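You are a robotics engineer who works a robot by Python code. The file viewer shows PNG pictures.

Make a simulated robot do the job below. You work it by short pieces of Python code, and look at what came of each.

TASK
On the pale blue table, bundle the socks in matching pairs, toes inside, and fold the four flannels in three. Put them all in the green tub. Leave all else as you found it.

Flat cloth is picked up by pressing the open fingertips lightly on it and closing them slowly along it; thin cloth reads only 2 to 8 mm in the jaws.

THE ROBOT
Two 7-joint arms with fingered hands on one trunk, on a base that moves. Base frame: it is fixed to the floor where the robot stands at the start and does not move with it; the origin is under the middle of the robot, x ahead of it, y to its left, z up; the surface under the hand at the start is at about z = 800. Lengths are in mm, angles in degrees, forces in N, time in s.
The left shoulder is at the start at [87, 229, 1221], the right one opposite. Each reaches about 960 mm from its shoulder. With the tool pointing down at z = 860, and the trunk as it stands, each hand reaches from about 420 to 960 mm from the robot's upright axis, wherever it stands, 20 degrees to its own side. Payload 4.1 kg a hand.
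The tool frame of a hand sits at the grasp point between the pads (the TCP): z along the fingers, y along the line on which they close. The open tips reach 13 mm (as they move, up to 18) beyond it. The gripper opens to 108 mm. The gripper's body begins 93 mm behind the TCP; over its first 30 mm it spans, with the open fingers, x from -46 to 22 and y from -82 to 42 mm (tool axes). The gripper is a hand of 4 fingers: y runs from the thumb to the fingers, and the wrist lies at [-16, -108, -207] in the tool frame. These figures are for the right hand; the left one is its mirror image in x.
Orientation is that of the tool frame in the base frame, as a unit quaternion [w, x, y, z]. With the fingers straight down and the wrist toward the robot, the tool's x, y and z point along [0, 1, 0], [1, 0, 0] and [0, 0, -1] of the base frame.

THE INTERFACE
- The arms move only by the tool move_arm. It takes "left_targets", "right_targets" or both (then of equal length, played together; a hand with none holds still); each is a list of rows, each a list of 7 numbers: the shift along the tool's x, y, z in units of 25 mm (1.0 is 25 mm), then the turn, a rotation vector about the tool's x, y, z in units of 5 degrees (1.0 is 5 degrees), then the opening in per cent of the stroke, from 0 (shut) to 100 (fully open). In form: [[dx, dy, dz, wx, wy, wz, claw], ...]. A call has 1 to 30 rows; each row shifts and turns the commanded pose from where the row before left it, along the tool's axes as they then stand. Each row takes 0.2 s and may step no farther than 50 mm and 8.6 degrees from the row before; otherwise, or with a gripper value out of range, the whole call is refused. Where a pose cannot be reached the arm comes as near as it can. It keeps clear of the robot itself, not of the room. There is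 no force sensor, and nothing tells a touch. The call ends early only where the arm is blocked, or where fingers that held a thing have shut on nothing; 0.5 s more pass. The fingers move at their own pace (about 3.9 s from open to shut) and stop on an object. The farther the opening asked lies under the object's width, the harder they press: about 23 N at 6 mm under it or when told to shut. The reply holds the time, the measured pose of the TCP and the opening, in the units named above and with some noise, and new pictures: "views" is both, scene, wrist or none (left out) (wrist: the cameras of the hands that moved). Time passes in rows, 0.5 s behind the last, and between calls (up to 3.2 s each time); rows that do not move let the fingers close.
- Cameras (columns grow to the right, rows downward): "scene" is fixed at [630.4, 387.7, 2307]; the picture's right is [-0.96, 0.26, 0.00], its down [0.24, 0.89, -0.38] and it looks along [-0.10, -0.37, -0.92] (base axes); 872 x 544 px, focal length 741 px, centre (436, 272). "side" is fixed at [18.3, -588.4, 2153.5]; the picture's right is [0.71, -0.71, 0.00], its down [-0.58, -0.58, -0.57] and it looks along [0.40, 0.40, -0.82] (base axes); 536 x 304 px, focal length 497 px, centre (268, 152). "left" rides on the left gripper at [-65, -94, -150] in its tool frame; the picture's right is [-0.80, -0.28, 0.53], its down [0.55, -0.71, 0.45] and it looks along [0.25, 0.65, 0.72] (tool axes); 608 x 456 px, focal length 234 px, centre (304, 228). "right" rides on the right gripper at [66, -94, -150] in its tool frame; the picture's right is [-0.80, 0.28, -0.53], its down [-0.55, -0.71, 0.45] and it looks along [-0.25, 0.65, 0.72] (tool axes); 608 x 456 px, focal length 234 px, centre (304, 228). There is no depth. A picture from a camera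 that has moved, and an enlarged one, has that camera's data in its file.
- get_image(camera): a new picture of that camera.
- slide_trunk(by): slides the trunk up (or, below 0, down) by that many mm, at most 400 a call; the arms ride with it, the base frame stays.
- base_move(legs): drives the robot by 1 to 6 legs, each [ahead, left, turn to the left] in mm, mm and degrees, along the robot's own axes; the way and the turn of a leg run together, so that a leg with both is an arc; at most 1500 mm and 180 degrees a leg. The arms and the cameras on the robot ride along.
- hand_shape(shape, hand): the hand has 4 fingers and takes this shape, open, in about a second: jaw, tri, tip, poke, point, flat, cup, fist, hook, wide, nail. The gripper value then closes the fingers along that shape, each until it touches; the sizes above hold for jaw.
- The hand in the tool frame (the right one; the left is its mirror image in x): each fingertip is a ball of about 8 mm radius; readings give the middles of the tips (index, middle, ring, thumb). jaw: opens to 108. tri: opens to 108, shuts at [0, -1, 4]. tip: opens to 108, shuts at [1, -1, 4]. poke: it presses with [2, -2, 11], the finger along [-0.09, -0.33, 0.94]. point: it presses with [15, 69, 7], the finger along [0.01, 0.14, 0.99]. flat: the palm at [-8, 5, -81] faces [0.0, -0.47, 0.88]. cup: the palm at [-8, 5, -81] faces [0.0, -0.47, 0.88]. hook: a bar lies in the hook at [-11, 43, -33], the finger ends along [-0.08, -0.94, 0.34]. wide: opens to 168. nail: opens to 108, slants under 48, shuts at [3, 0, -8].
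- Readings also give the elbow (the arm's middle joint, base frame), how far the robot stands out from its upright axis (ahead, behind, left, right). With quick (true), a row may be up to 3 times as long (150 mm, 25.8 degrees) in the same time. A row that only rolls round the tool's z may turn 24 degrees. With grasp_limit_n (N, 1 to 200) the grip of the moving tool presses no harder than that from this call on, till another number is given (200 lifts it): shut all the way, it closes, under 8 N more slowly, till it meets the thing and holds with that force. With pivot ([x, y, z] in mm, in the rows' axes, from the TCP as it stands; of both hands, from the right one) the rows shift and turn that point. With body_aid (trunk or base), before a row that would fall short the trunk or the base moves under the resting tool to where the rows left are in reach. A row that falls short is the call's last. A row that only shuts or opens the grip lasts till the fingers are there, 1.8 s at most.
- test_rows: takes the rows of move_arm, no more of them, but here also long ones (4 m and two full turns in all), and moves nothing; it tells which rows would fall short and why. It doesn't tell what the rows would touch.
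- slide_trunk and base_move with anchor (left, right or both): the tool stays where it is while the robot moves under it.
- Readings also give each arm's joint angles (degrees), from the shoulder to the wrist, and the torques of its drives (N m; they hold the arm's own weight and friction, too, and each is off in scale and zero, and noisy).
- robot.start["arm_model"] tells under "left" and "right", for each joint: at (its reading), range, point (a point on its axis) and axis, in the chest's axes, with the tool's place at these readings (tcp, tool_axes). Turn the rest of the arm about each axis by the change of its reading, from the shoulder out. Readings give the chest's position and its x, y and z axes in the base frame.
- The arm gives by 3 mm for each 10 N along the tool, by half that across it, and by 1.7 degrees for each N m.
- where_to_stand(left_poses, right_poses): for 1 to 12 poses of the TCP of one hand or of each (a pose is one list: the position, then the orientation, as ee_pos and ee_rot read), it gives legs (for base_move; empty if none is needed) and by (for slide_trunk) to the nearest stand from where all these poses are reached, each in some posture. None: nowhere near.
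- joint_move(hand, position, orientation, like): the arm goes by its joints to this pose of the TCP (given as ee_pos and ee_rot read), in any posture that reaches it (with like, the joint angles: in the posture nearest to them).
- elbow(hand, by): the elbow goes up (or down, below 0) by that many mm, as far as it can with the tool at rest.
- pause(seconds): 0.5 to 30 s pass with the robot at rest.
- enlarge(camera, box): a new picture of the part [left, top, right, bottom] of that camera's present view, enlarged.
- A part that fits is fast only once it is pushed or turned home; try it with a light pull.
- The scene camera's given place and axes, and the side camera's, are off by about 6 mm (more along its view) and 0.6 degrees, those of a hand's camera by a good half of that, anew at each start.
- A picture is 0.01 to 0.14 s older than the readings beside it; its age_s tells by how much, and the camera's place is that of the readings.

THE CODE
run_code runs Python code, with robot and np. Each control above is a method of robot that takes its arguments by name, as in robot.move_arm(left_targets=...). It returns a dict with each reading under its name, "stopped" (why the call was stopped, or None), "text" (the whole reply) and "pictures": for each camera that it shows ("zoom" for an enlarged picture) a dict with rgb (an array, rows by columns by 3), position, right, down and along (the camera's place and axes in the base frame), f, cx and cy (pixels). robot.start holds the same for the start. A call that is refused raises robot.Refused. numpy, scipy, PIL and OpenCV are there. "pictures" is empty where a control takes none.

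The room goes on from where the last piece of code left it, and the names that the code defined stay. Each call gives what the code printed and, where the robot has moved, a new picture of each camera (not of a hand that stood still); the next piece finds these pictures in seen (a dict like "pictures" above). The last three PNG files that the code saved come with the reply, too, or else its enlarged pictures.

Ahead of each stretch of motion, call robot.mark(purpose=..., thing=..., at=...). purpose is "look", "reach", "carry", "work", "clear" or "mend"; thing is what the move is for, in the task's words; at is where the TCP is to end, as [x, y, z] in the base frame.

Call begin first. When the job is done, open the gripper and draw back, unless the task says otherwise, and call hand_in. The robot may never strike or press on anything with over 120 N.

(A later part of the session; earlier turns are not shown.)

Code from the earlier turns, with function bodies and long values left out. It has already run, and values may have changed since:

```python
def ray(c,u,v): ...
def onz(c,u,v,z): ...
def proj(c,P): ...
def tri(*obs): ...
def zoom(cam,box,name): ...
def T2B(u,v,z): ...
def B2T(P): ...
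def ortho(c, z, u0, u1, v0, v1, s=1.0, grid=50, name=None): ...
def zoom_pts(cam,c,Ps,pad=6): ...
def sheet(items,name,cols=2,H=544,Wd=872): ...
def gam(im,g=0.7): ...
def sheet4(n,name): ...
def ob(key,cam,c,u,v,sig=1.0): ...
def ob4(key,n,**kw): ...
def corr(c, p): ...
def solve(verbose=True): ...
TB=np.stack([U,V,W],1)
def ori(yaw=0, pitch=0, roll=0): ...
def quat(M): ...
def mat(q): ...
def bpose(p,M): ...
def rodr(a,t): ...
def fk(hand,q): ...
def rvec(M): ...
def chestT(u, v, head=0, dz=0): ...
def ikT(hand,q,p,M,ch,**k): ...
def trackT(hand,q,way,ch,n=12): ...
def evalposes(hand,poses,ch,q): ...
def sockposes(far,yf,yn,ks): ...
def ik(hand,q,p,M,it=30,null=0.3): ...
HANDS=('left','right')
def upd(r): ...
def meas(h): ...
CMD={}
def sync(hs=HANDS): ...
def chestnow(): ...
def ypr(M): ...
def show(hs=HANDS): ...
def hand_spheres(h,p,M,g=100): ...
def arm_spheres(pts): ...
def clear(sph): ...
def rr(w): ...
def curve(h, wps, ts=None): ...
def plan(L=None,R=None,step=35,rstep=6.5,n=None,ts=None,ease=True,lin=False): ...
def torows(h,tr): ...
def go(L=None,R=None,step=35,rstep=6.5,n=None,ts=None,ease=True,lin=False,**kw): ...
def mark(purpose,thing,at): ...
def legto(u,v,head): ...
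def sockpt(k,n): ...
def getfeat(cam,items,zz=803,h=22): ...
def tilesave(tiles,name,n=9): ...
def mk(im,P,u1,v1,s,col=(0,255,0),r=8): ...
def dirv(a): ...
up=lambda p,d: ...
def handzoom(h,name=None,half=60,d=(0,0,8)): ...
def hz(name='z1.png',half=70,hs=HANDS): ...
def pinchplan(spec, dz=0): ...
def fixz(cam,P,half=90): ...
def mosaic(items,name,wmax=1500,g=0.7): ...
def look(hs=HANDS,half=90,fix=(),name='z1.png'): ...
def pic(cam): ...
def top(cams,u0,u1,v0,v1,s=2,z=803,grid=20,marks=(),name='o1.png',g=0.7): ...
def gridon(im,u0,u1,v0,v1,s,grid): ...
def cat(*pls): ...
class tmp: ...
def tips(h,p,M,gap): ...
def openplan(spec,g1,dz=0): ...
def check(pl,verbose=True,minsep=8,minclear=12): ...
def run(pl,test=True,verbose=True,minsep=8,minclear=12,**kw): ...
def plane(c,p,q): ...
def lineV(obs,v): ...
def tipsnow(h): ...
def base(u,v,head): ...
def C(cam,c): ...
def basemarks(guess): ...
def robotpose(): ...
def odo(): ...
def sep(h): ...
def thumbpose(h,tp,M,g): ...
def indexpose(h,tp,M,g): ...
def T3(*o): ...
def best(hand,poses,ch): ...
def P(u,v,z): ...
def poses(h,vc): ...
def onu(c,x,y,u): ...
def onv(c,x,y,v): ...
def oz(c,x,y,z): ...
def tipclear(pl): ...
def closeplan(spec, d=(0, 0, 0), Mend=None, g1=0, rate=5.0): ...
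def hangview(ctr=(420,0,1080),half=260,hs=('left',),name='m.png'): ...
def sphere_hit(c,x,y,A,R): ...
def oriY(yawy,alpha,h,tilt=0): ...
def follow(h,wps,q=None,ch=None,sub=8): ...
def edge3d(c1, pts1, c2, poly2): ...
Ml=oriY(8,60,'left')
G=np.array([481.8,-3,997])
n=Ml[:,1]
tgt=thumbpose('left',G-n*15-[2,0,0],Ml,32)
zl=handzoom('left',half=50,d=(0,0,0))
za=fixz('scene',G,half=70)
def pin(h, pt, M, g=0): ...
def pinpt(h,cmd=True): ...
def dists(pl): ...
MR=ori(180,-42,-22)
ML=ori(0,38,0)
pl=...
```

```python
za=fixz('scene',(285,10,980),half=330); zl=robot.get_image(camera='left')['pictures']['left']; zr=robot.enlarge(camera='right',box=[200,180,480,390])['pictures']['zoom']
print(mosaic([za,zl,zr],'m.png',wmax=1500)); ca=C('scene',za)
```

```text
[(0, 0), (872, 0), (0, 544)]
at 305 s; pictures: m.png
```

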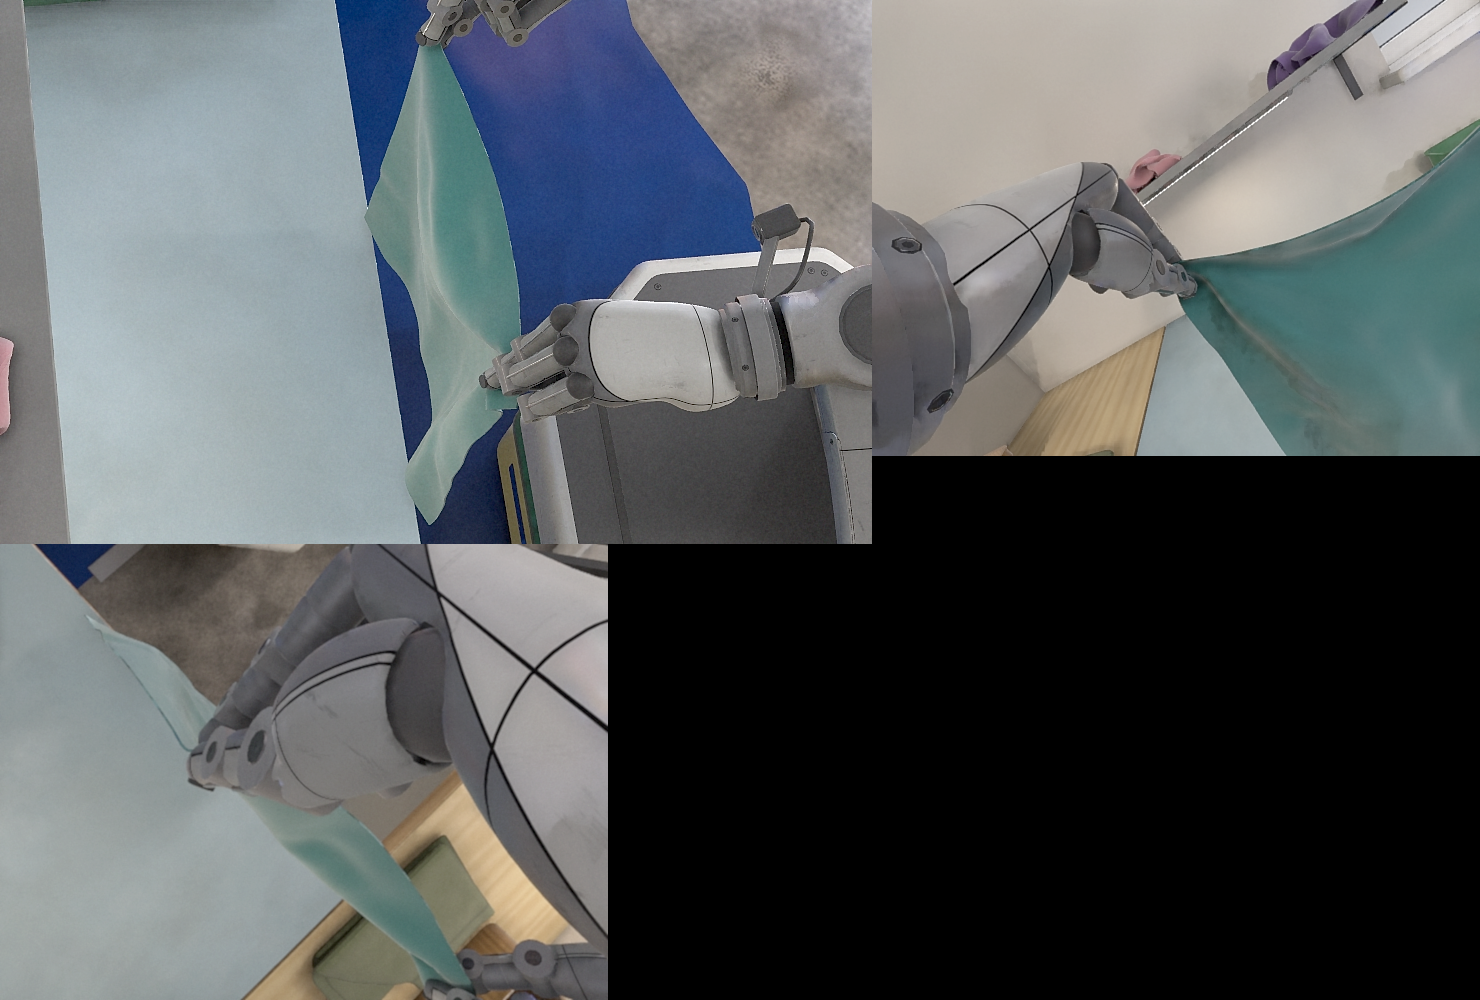

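```python
print(oz(ca,340,30,800),oz(ca,415,520,800))
mark('work','teal flannel: lay flat',(535,-124,845))
MR2=ori(180,-42,-15); ML2=ori(0,35,0)
W_=[(268,1075),(262,1000),(300,925),(400,875),(535,845)]
pl=plan(R=[pin('right',(u,-124,z),MR if i<2 else MR2) for i,(u,z) in enumerate(W_)],L=[pin('left',(u,142,z),ML2) for u,z in W_],step=30)
print(dists(pl)); run(pl); show(); print(sep('left'),sep('right'))
top(['scene','side'],230,600,-200,220,s=2)
```

```text
[ 296.8 -298.   800. ] [298.6 157.1 800. ]
[261, 266, 266, 266, 266, 266, 266, 266, 266, 266, 266, 266, 266, 266, 266, 266, 266]
left 17 rows; clearance (63, 'table', 16) joint margin 5 err 0 q [34, 23, -64, 60, -47, -41, 112]
right 17 rows; clearance (44, 'table', 16) joint margin 22 err 0 q [66, 26, -97, 35, -65, 51, 3]
arms apart 162 at 8 | every row is in reach 
left at [534.8 142.7 847.7] ypr [ 0.1 35.  -0.1] err [ 1.8 -0.4 -0.2] gap 0.0 q [38, 25, -72, 61, -43, -45, 116] elbow [ 107.  368. 1085.]
right at [ 533.9 -125.3  848.2] ypr [-169.8  -43.5   -8.1] err [ 1.4 -1.5  0.5] gap 0.0 q [68, 27, -104, 37, -57, 48, 2] elbow [ 222. -297. 1240.]
t 309.9 chest [-219.   26. 1359.] head -0.2 stopped None
12.0 11.7
at 310 s; pictures: scene, right, left, side, o1.png
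```

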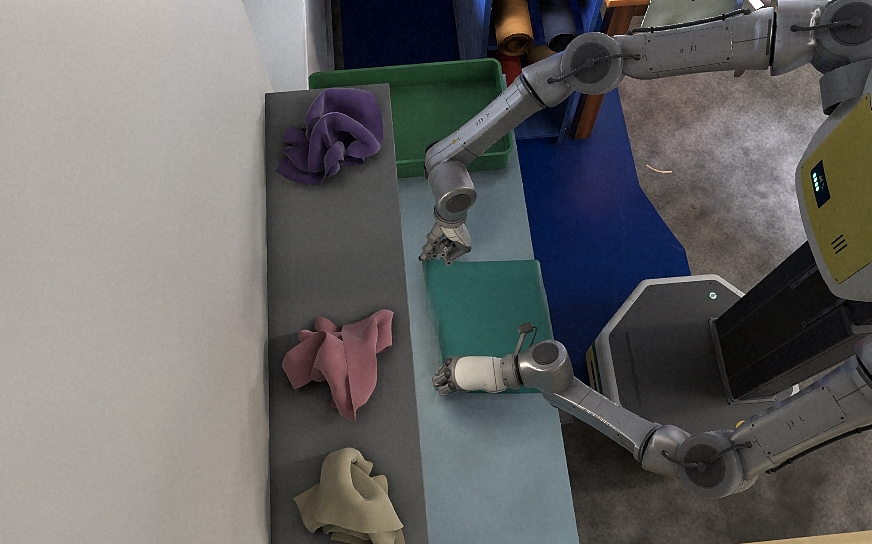

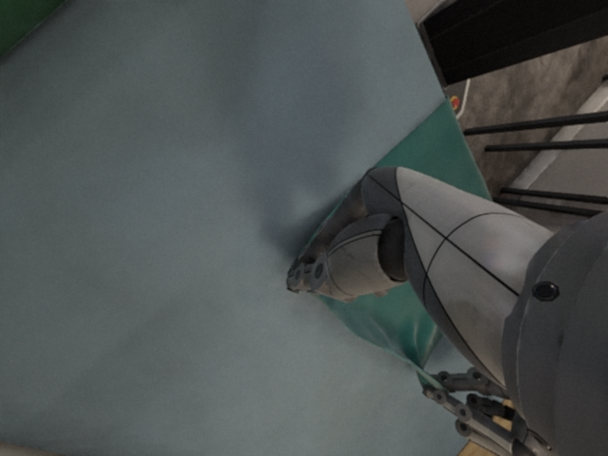

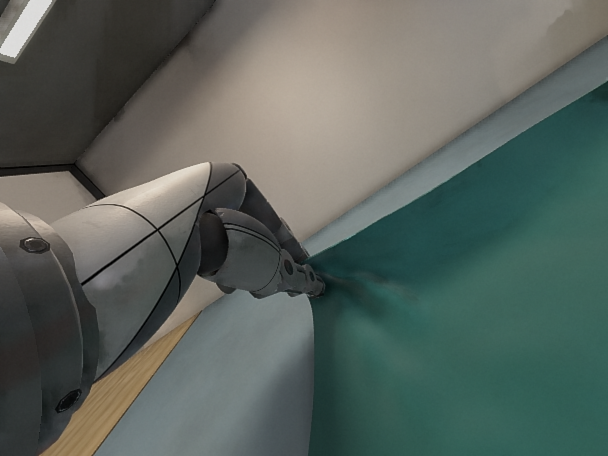

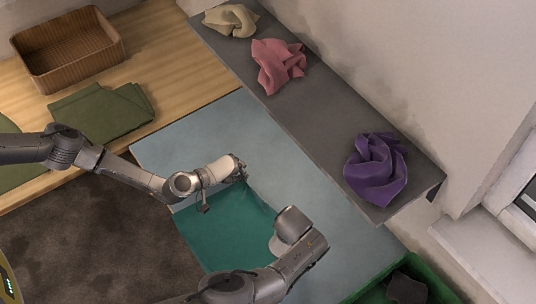

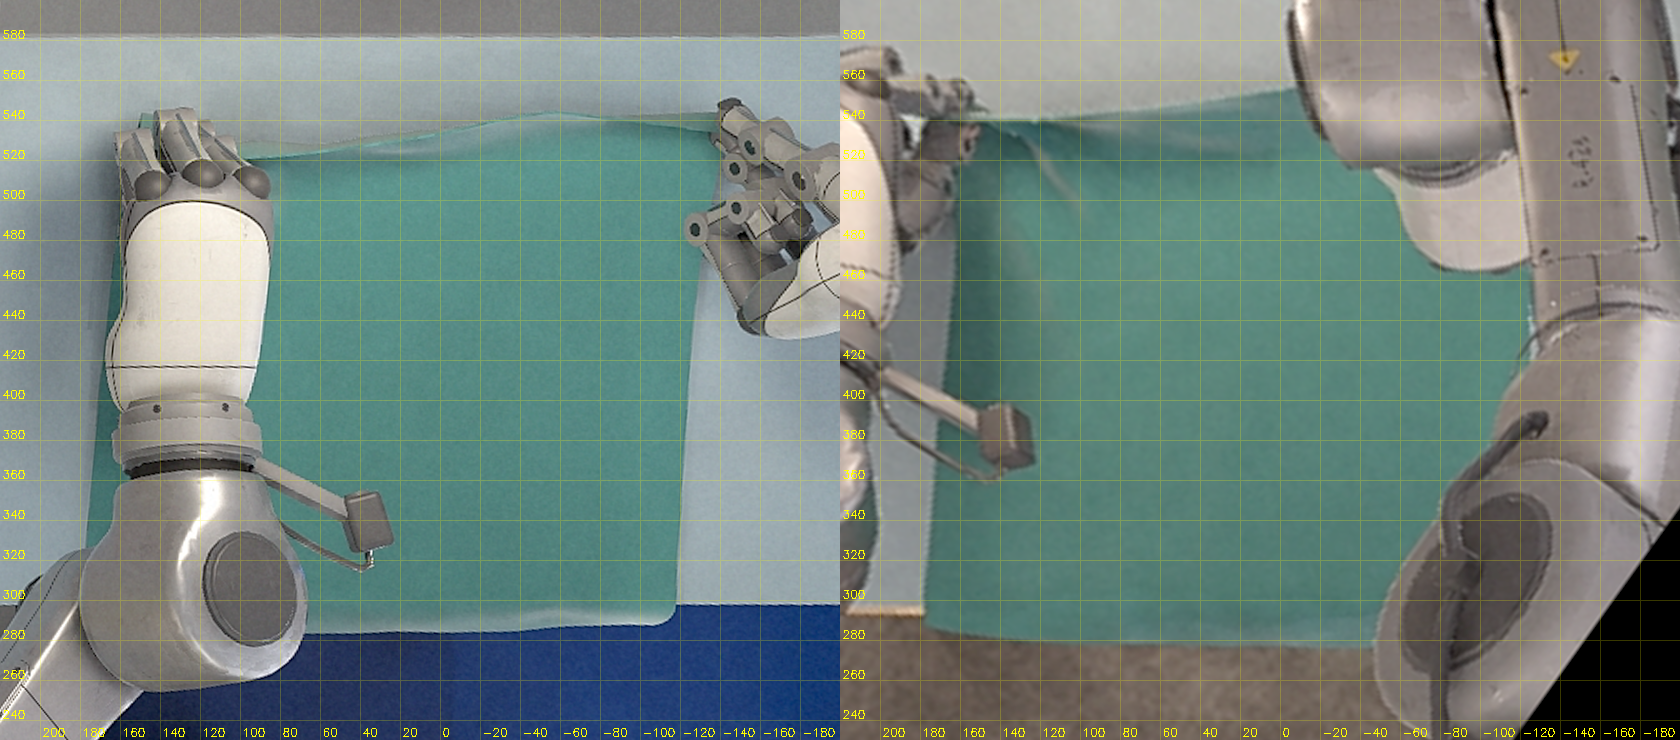

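```python
mark('work','teal flannel: fold the far third',(400,-113,823))
MR3=ori(180,-34,-10); ML3=ori(0,35,0)
with tmp() as t:
    t.add(plan(R=[pin('right',(548,-123,845),MR2)],L=[pin('left',(548,143,845),ML2)],n=2))
    W_=[(525,868,2),(478,880,6),(430,860,10),(399,823,12)]
    t.add(plan(R=[pin('right',(u-2,-124+d,z),MR3) for u,z,d in W_],L=[pin('left',(u+1,142+d,z),ML3) for u,z,d in W_],step=22))
print(dists(t.pl),tipclear(t.pl)); run(t.pl,minclear=5); show(); print(sep('left'),sep('right'))
top(['scene','side'],230,530,-200,220,s=2)
it,o=look(half=70)
```

```text
[266, 266, 266, 266, 266, 266, 266, 266, 266, 266, 266, 266] {'left': (12, 'table', 11, 1), 'right': (11, 'table', 11, 0)}
left 12 rows; clearance (41, 'table', 11) joint margin 48 err 0 q [21, 32, -69, 82, -51, -54, 111]
right 12 rows; clearance (29, 'table', 11) joint margin 28 err 0 q [69, 35, -106, 66, -76, 46, 33]
arms apart 158 at 4 | every row is in reach 
left at [399.5 154.4 826.1] ypr [ 0.1 35.1 -0. ] err [ 1.5 -0.7  0.2] gap 0.0 q [25, 33, -74, 82, -49, -58, 113] elbow [  28.  427. 1059.]
right at [ 395.3 -113.   826.7] ypr [-174.4  -34.4   -7. ] err [ 0.4 -1.5  0.7] gap 0.0 q [73, 34, -113, 67, -69, 42, 30] elbow [ 223. -336. 1280.]
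t 313.0 chest [-220.   26. 1359.] head -0.2 stopped None
12.0 9.5
at 313 s; pictures: scene, right, left, side, o1.png, z1.png
```

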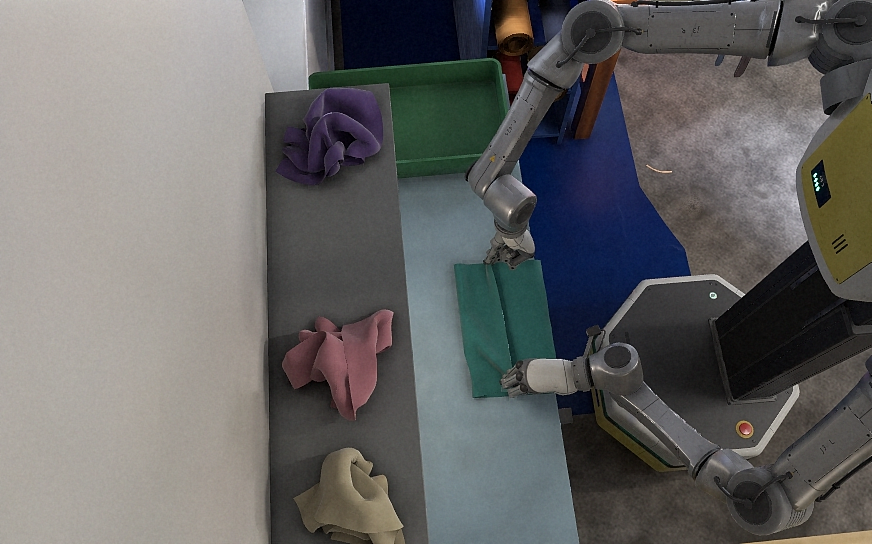

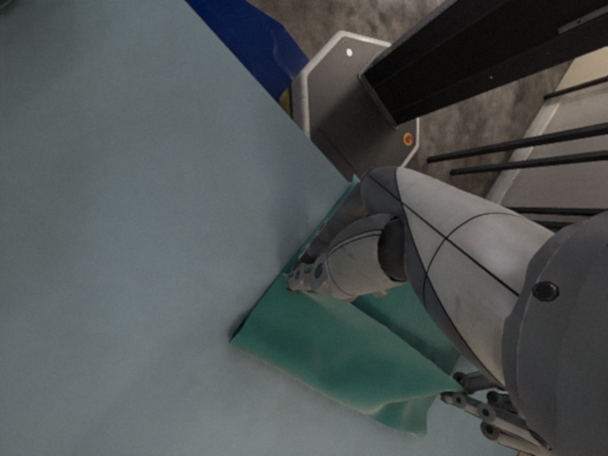

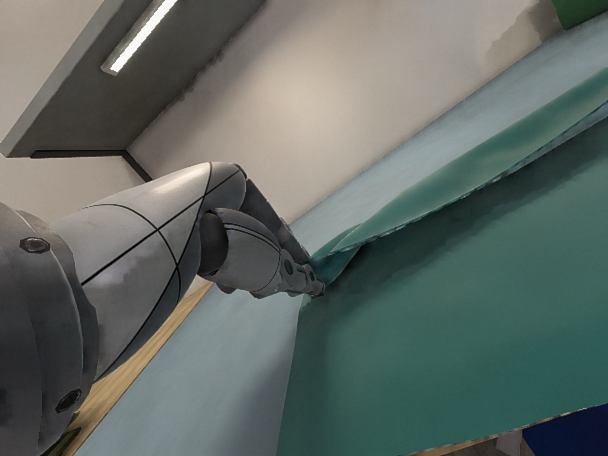

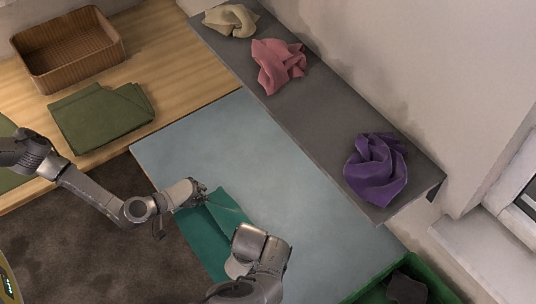

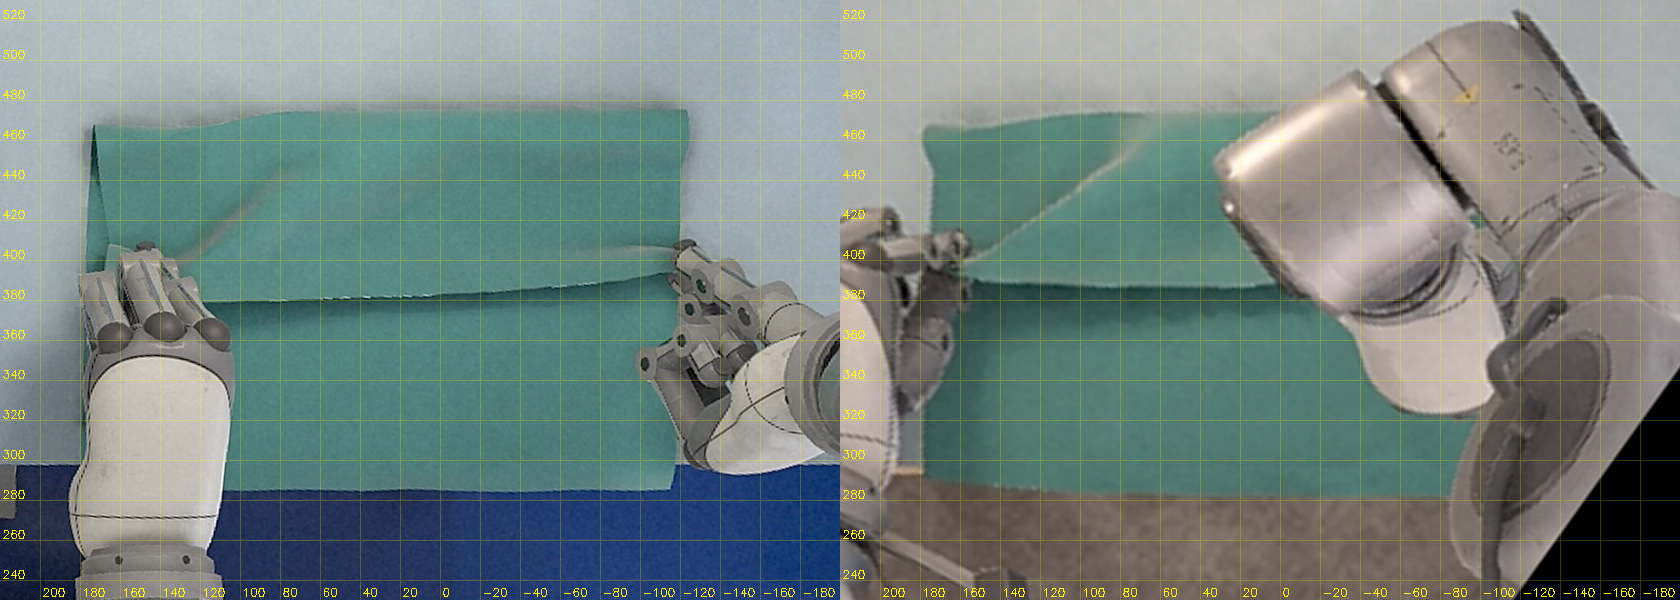

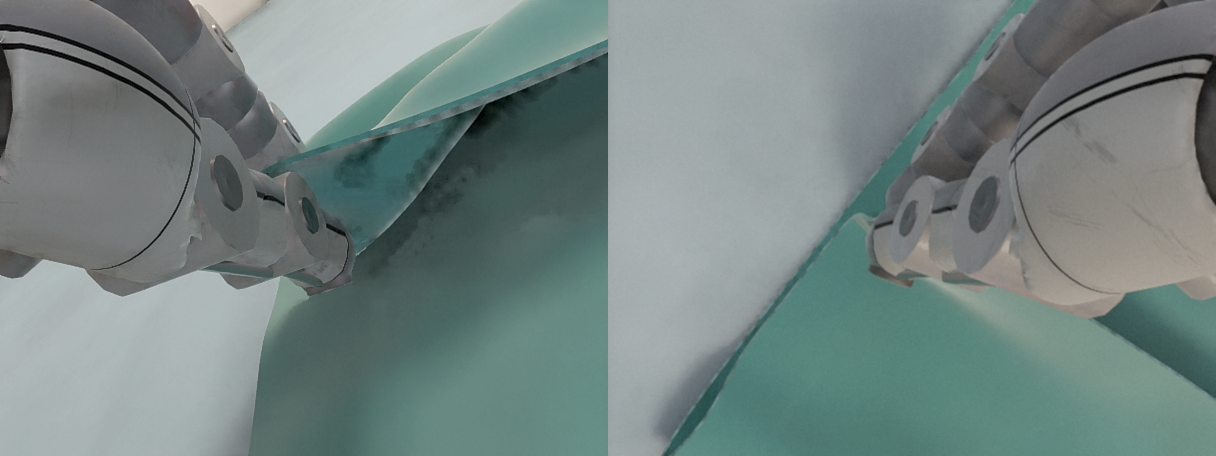

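```python
mark('clear','teal flannel',(360,-120,835))
with tmp() as t:
    t.add(closeplan({'left':'thumb','right':'index'},d={'left':(-3,0,0),'right':(-3,0,0)},g1=15))
    pL,pR=CMD['left'][0],CMD['right'][0]
    t.add(plan(L=[(pL+[-26,6,7],ML3,30)],R=[(pR+[-24,-10,7],MR3,30)],n=3))
run(t.pl,minclear=5,verbose=False)
mark('reach','teal flannel near corners',(290,-101,800))
MsL,MsR=ori(-8,57),ori(8,57)
pl=plan(L=[((345,166,845),ori(-3,44),48),((305,166,835),ori(-6,52),48),indexpose('left',(303,163,832),MsL,48)],
        R=[((345,-128,880),ori(125,-8),48),((305,-122,865),ori(60,30),48),indexpose('right',(303,-100,832),MsR,48)],rstep=8)
print(tipclear(pl)); run(pl); show()
top(['scene','side'],230,530,-200,220,s=2); it,o=look(half=70)
```

```text
{'left': (3, 'table', 16, 1), 'right': (11, 'table', 0, 0)}
left 27 rows; clearance (43, 'table', 13) joint margin 30 err 0 q [12, 35, -74, 74, -94, -66, 142]
right 27 rows; clearance (36, 'table', 0) joint margin 7 err 0 q [-19, -16, -5, 78, -28, 32, 9]
arms apart 126 at 26 | every row is in reach 
left at [282.7 165.9 806. ] ypr [-7.8 56.9 -0.1] err [ 1.1 -1.5  0.3] gap 49.6 q [16, 35, -82, 74, -87, -71, 141] elbow [ -34.  447. 1043.]
right at [ 282.1 -106.1  808.7] ypr [ 9.4 56.1 -0. ] err [ 0.5 -1.8  3. ] gap 50.8 q [-13, 14, -35, 96, 62, 28, -55] elbow [-219. -295.  988.]
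t 322.2 chest [-223.   26. 1359.] head -0.2 stopped None
at 322 s; pictures: scene, right, left, side, o1.png, z1.png
```

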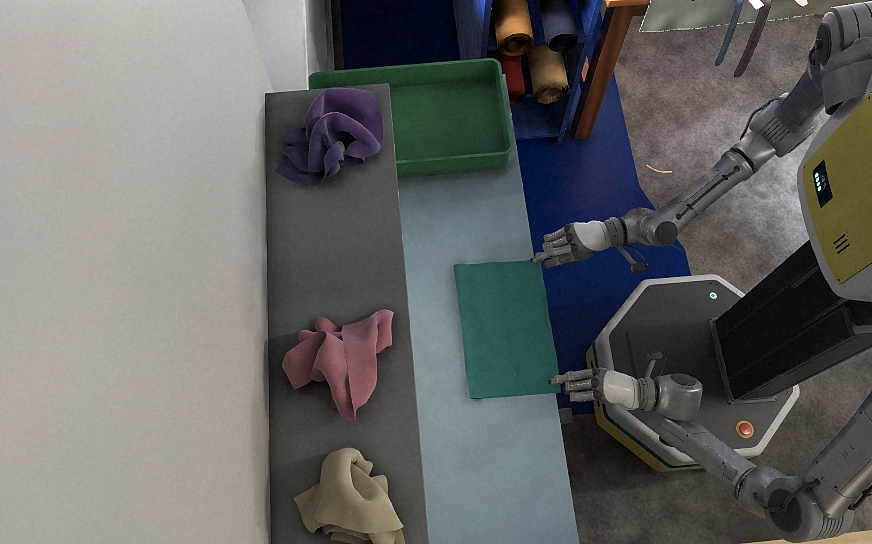

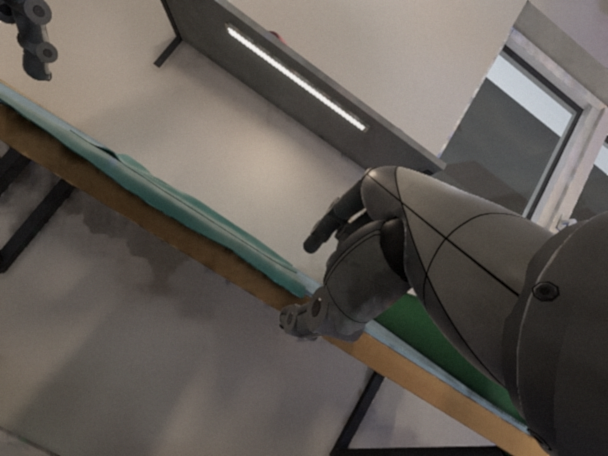

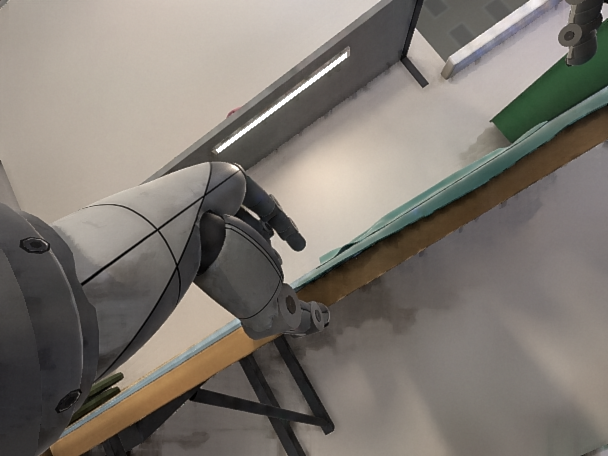

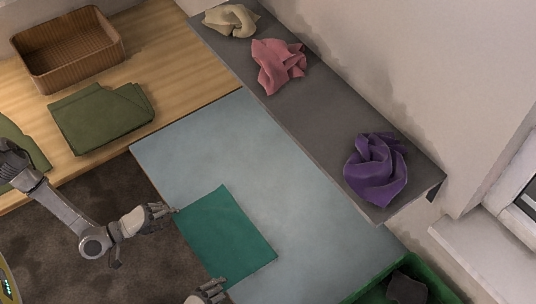

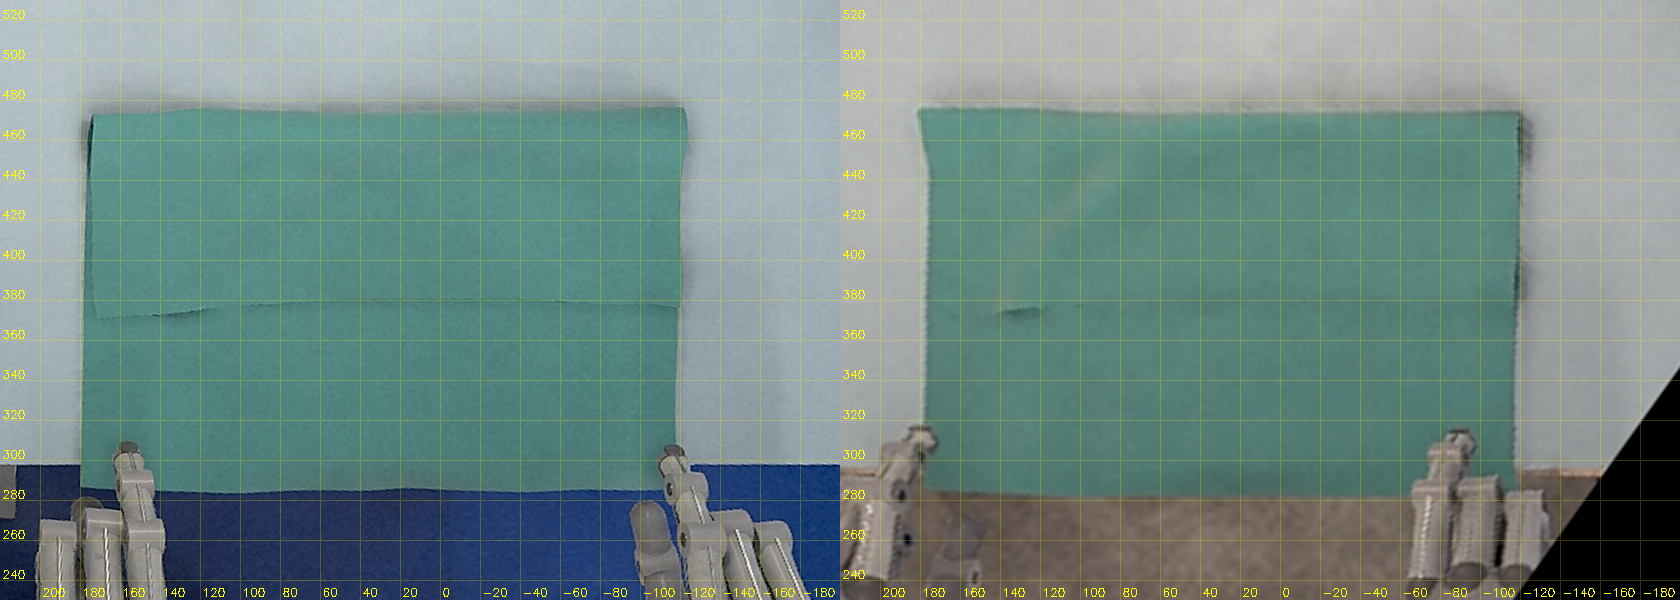

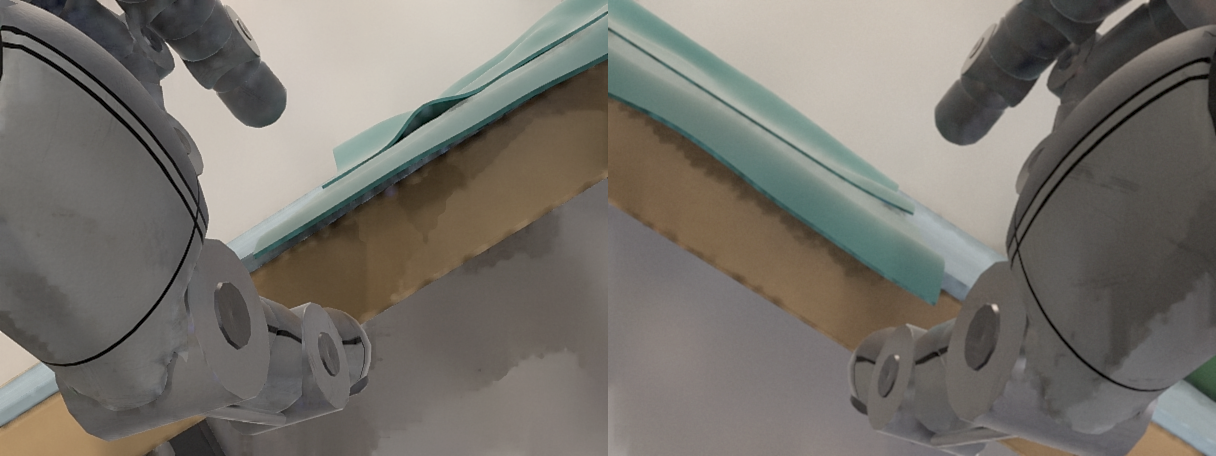

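```python
mark('reach','teal flannel near corners',(290,-101,802))
with tmp() as t:
    t.add(plan(L=[indexpose('left',(306,164,808),MsL,48)],R=[indexpose('right',(306,-100,807.5),MsR,48)],n=3))
    t.add(plan(L=[indexpose('left',(295,164,808),MsL,48)],R=[indexpose('right',(295,-100,807.5),MsR,48)],n=2))
print(tipclear(t.pl)); run(t.pl,minclear=5); show()
for h in HANDS: print(tipsnow(h)[[0,3]].round(1))
top(['scene','side'],230,530,-200,220,s=2); it,o=look(half=60)
```

```text
{'left': (1, 'table', 2, 0), 'right': (0, 'table', 2, 0)}
left 5 rows; clearance (27, 'table', 2) joint margin 26 err 0 q [15, 33, -81, 68, -90, -71, 146]
right 5 rows; clearance (27, 'table', 2) joint margin 36 err 0 q [-11, 14, -40, 90, 60, 36, -52]
arms apart 127 at 0 | every row is in reach 
left at [274.1 167.4 782.1] ypr [-7.8 56.9 -0.1] err [ 0.6 -0.9  0.4] gap 50.7 q [15, 33, -82, 68, -89, -72, 145] elbow [ -39.  434. 1034.]
right at [ 274.  -107.   784.6] ypr [ 9.5 56.1 -0.1] err [ 0.4 -2.6  3.4] gap 50.8 q [-12, 15, -39, 91, 59, 33, -51] elbow [-210. -300.  988.]
t 323.7 chest [-223.   26. 1359.] head -0.2 stopped None
[[296.4 164.2 808.2]
 [258.3 172.  751.8]]
[[ 294.9 -103.2  809.9]
 [ 257.6 -113.   755. ]]
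at 324 s; pictures: scene, right, left, side, o1.png, z1.png
```

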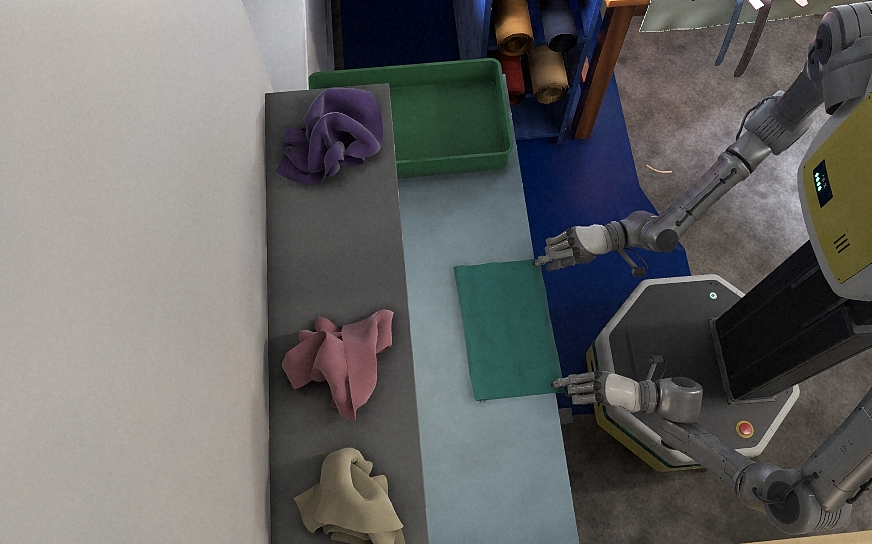

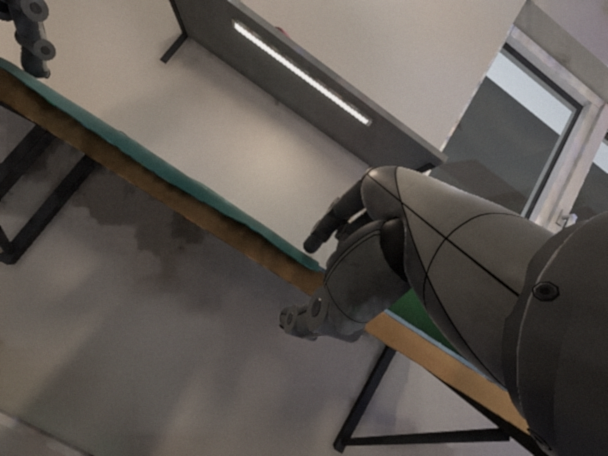

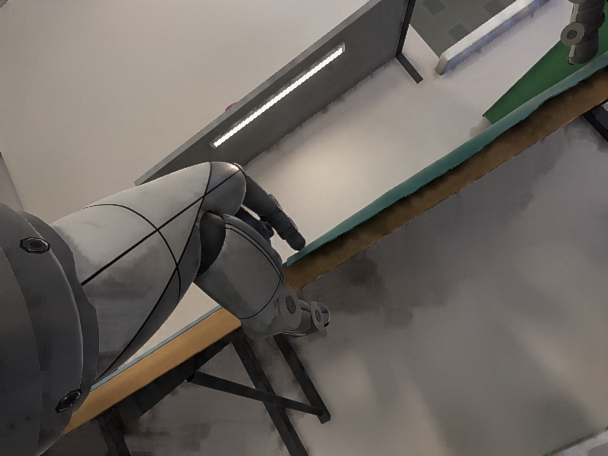

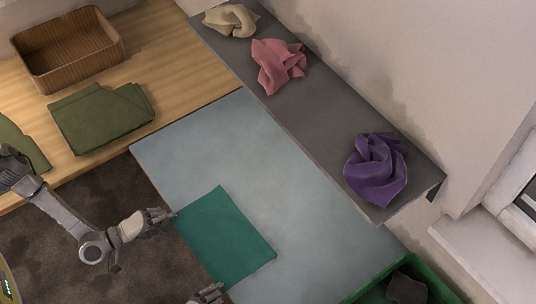

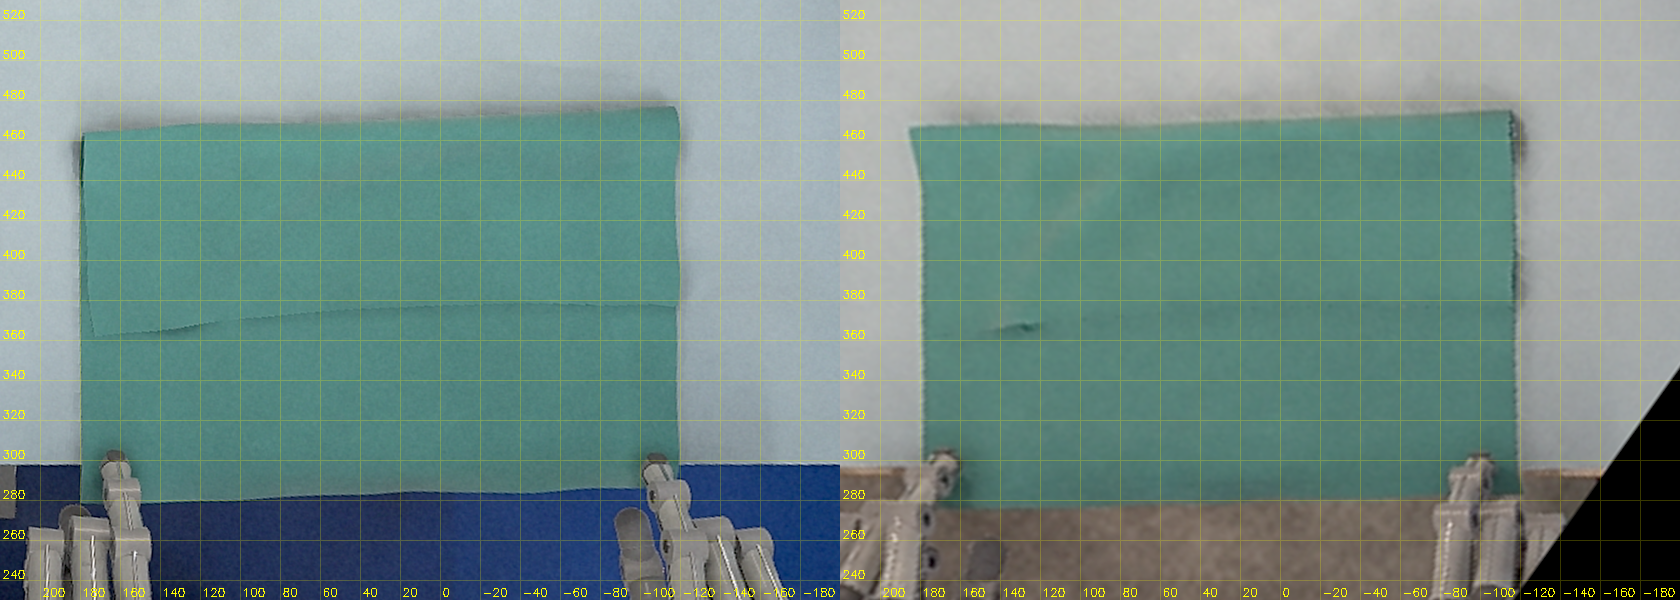

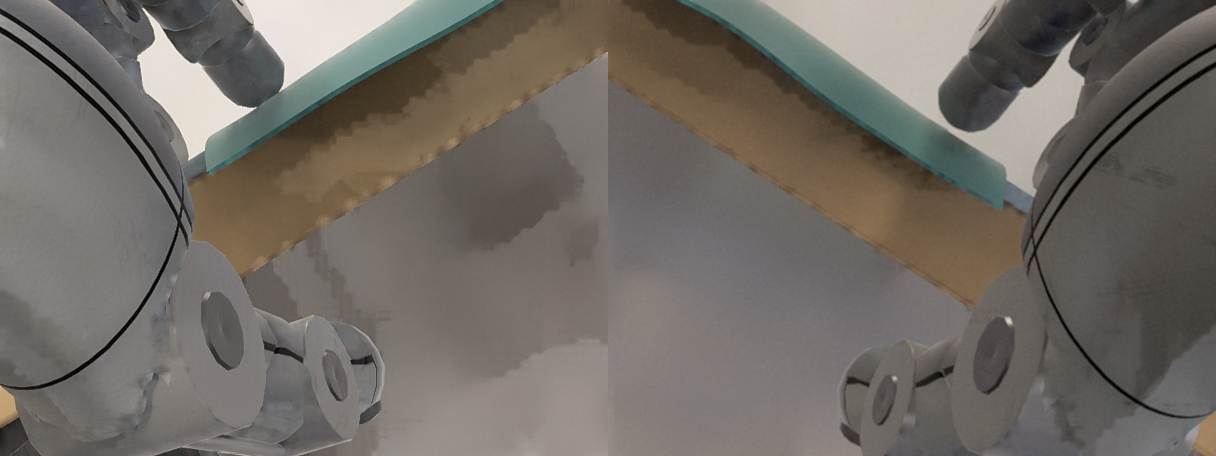

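```python
with tmp() as t:
    t.add(plan(R=[indexpose('right',(303,-99,807),MsR,48),indexpose('right',(305,-99,804.7),MsR,48)],n=3))
    t.add(plan(R=[indexpose('right',(296,-99,804.7),MsR,48)],n=2))
run(t.pl,minclear=5,verbose=False); show(['right'])
print(tipsnow('right')[[0,3]].round(1))
top(['scene','side'],230,530,-200,220,s=2); it,o=look(half=60)
```

```text
right at [ 274.5 -105.5  781.9] ypr [ 9.5 56.1 -0.1] err [-0.  -2.1  3.5] gap 51.9 q [-12, 15, -39, 90, 59, 33, -50] elbow [-208. -299.  987.]
t 325.2 chest [-223.   26. 1359.] head -0.2 stopped None
[[ 296.5 -101.8  807.8]
 [ 258.2 -111.5  752.3]]
at 325 s; pictures: scene, side, o1.png, z1.png
```

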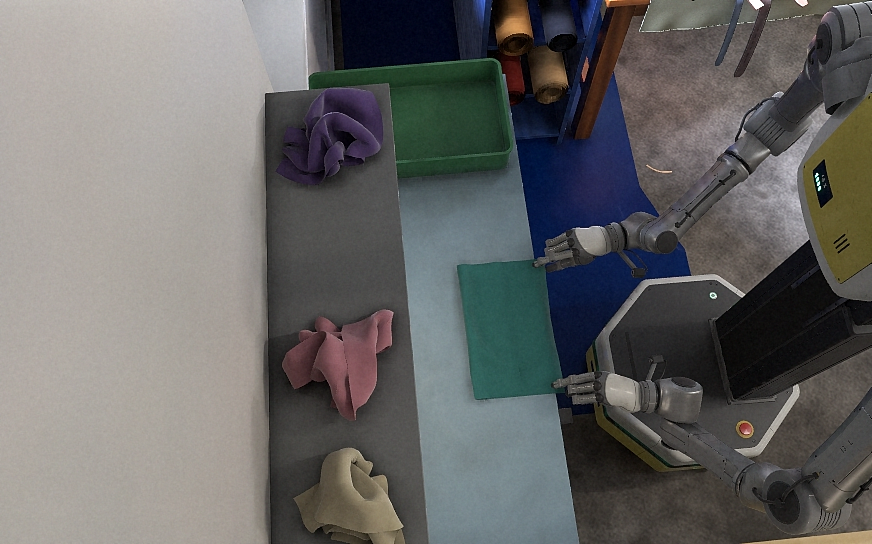

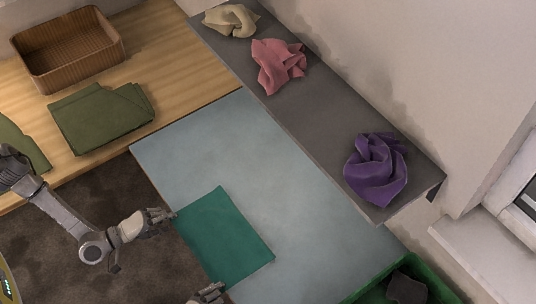

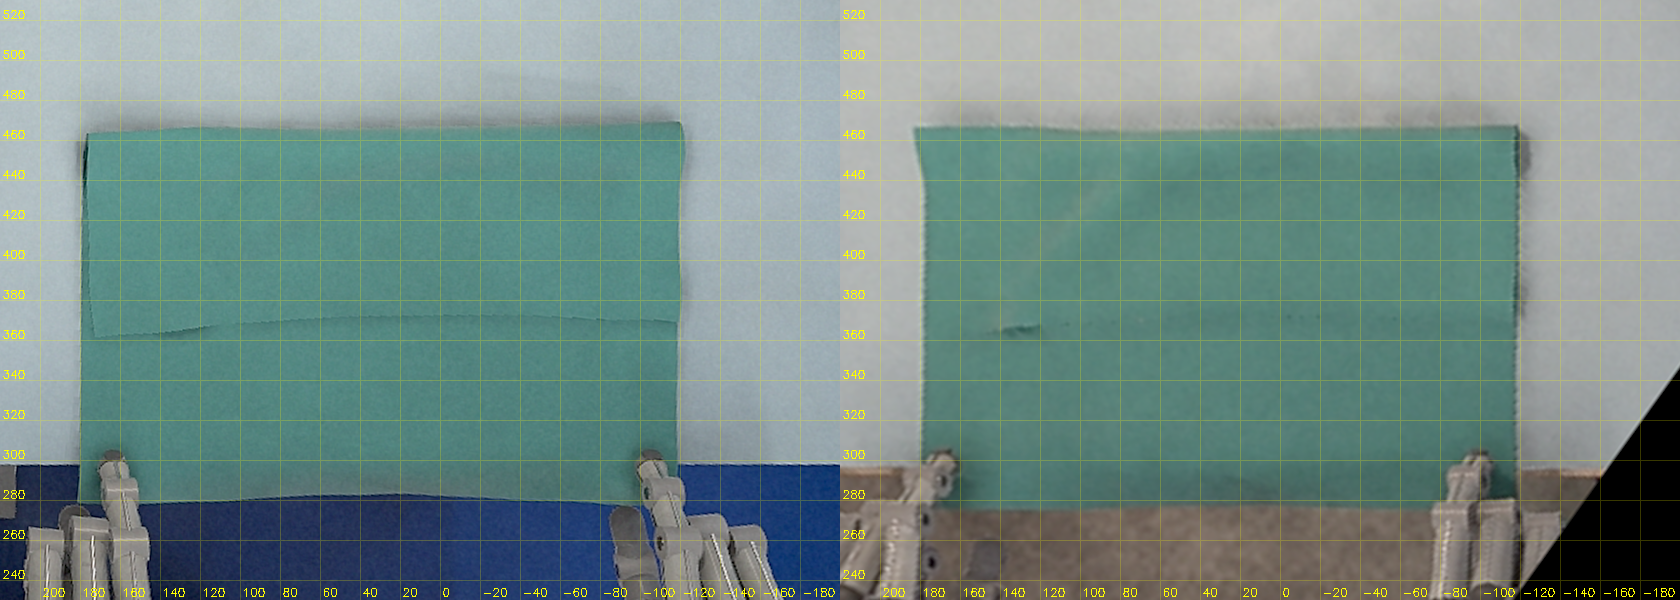

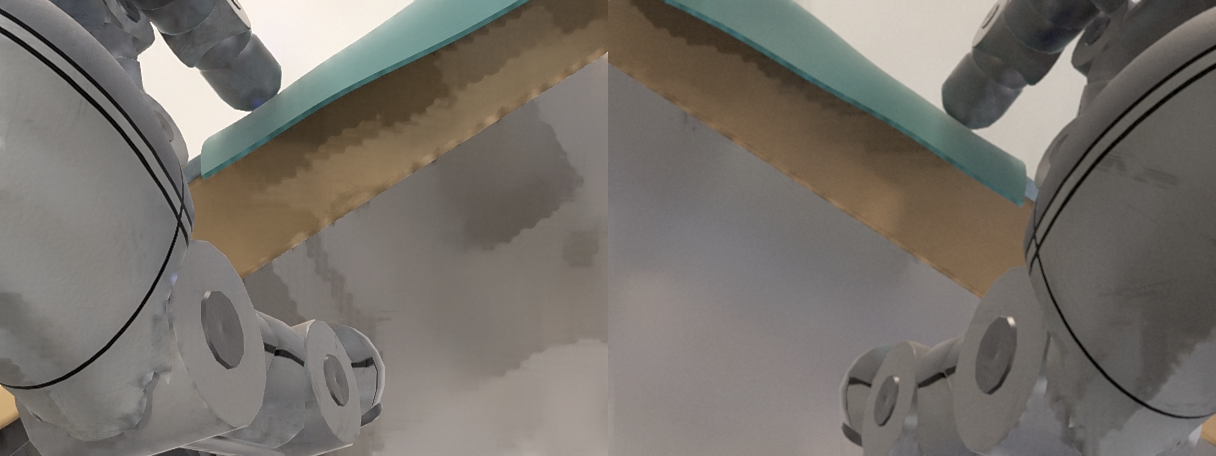

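```python
run(closeplan({'left':'index','right':'index'},d=(-1.5,0,0.7)),verbose=False,minclear=5,grasp_limit_n=10); show(); print(sep('left'),sep('right'))
for h in HANDS: print(tipsnow(h)[[0,3]].round(1))
it,o=look(half=50)
```

```text
left at [286.5 166.1 804.8] ypr [-7.8 56.9 -0.1] err [ 1.  -0.3  1.5] gap 0.0 q [16, 34, -81, 73, -88, -71, 142] elbow [ -33.  444. 1042.]
right at [ 285.9 -103.7  803.8] ypr [ 9.5 56.1 -0.1] err [-0.6 -2.2  3.8] gap 0.0 q [-13, 14, -35, 95, 60, 28, -54] elbow [-213. -291.  986.]
t 328.6 chest [-224.   26. 1359.] head -0.2 stopped None
14.3 16.8
[[294.  164.6 807.4]
 [285.5 165.2 795.9]]
[[ 290.5 -100.8  805.4]
 [ 282.4 -104.5  791.1]]
at 329 s; pictures: scene, right, left, side, z1.png
```

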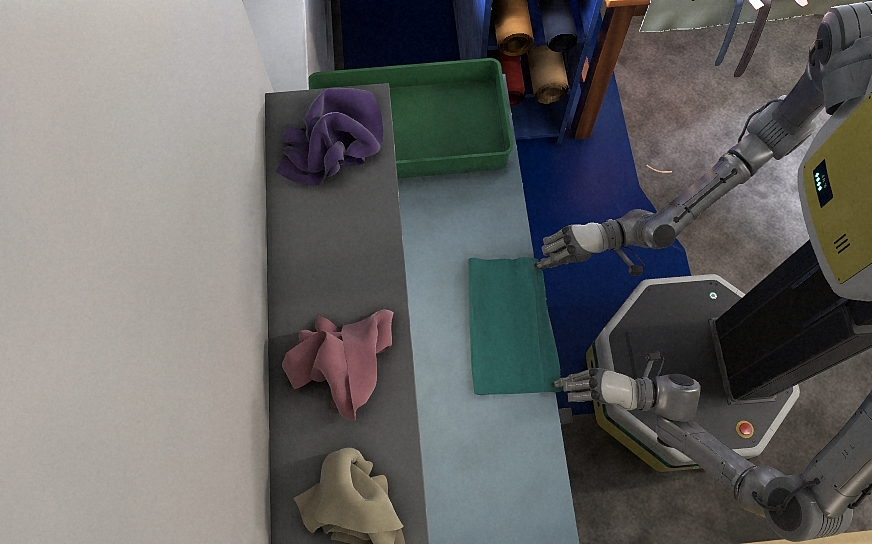

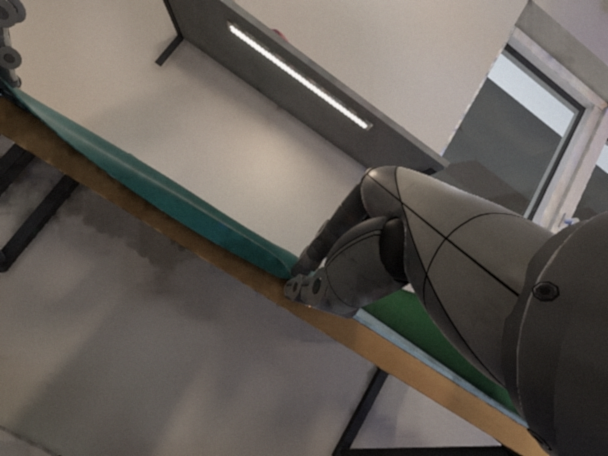

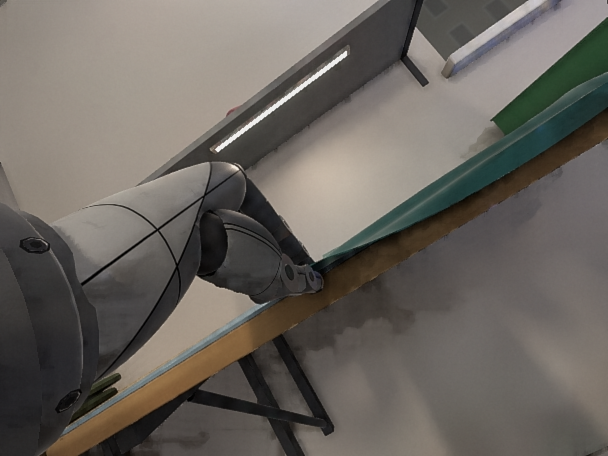

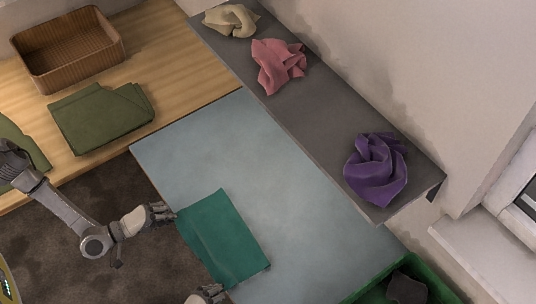

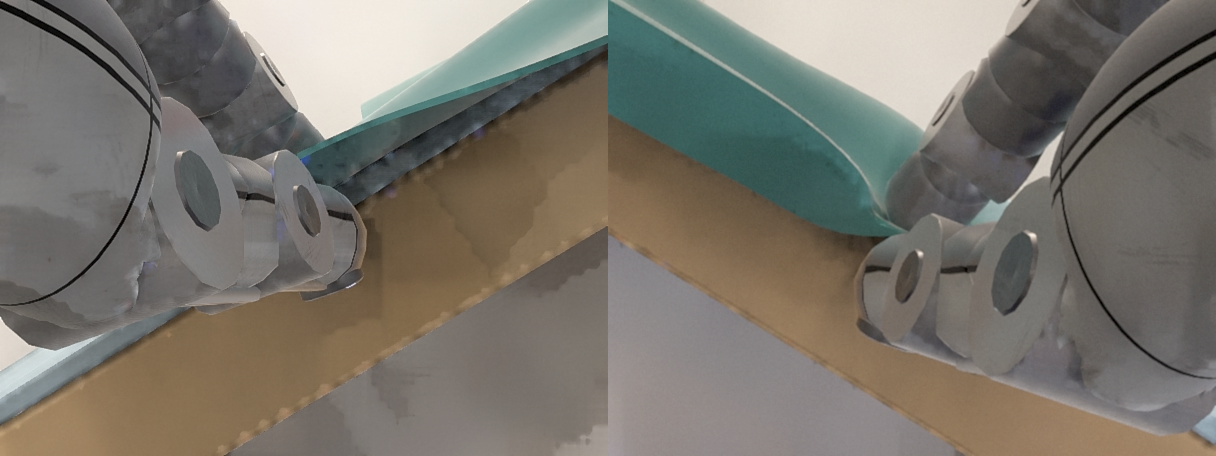

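```python
top(['scene','side'],230,530,-200,220,s=2)
za=fixz('scene',(300,-100,800),half=60); zb=fixz('side',(300,-100,800),half=60); zl=zoom_pts('left',pic('left'),[TB@P(290,-100+a,800+b) for a in(-60,60) for b in(-30,30)]); zr=handzoom('right',half=90,d=(30,0,0))
mosaic([za,zb,zl,zr],'m.png')
```

```text
at 329 s; pictures: o1.png, m.png
```

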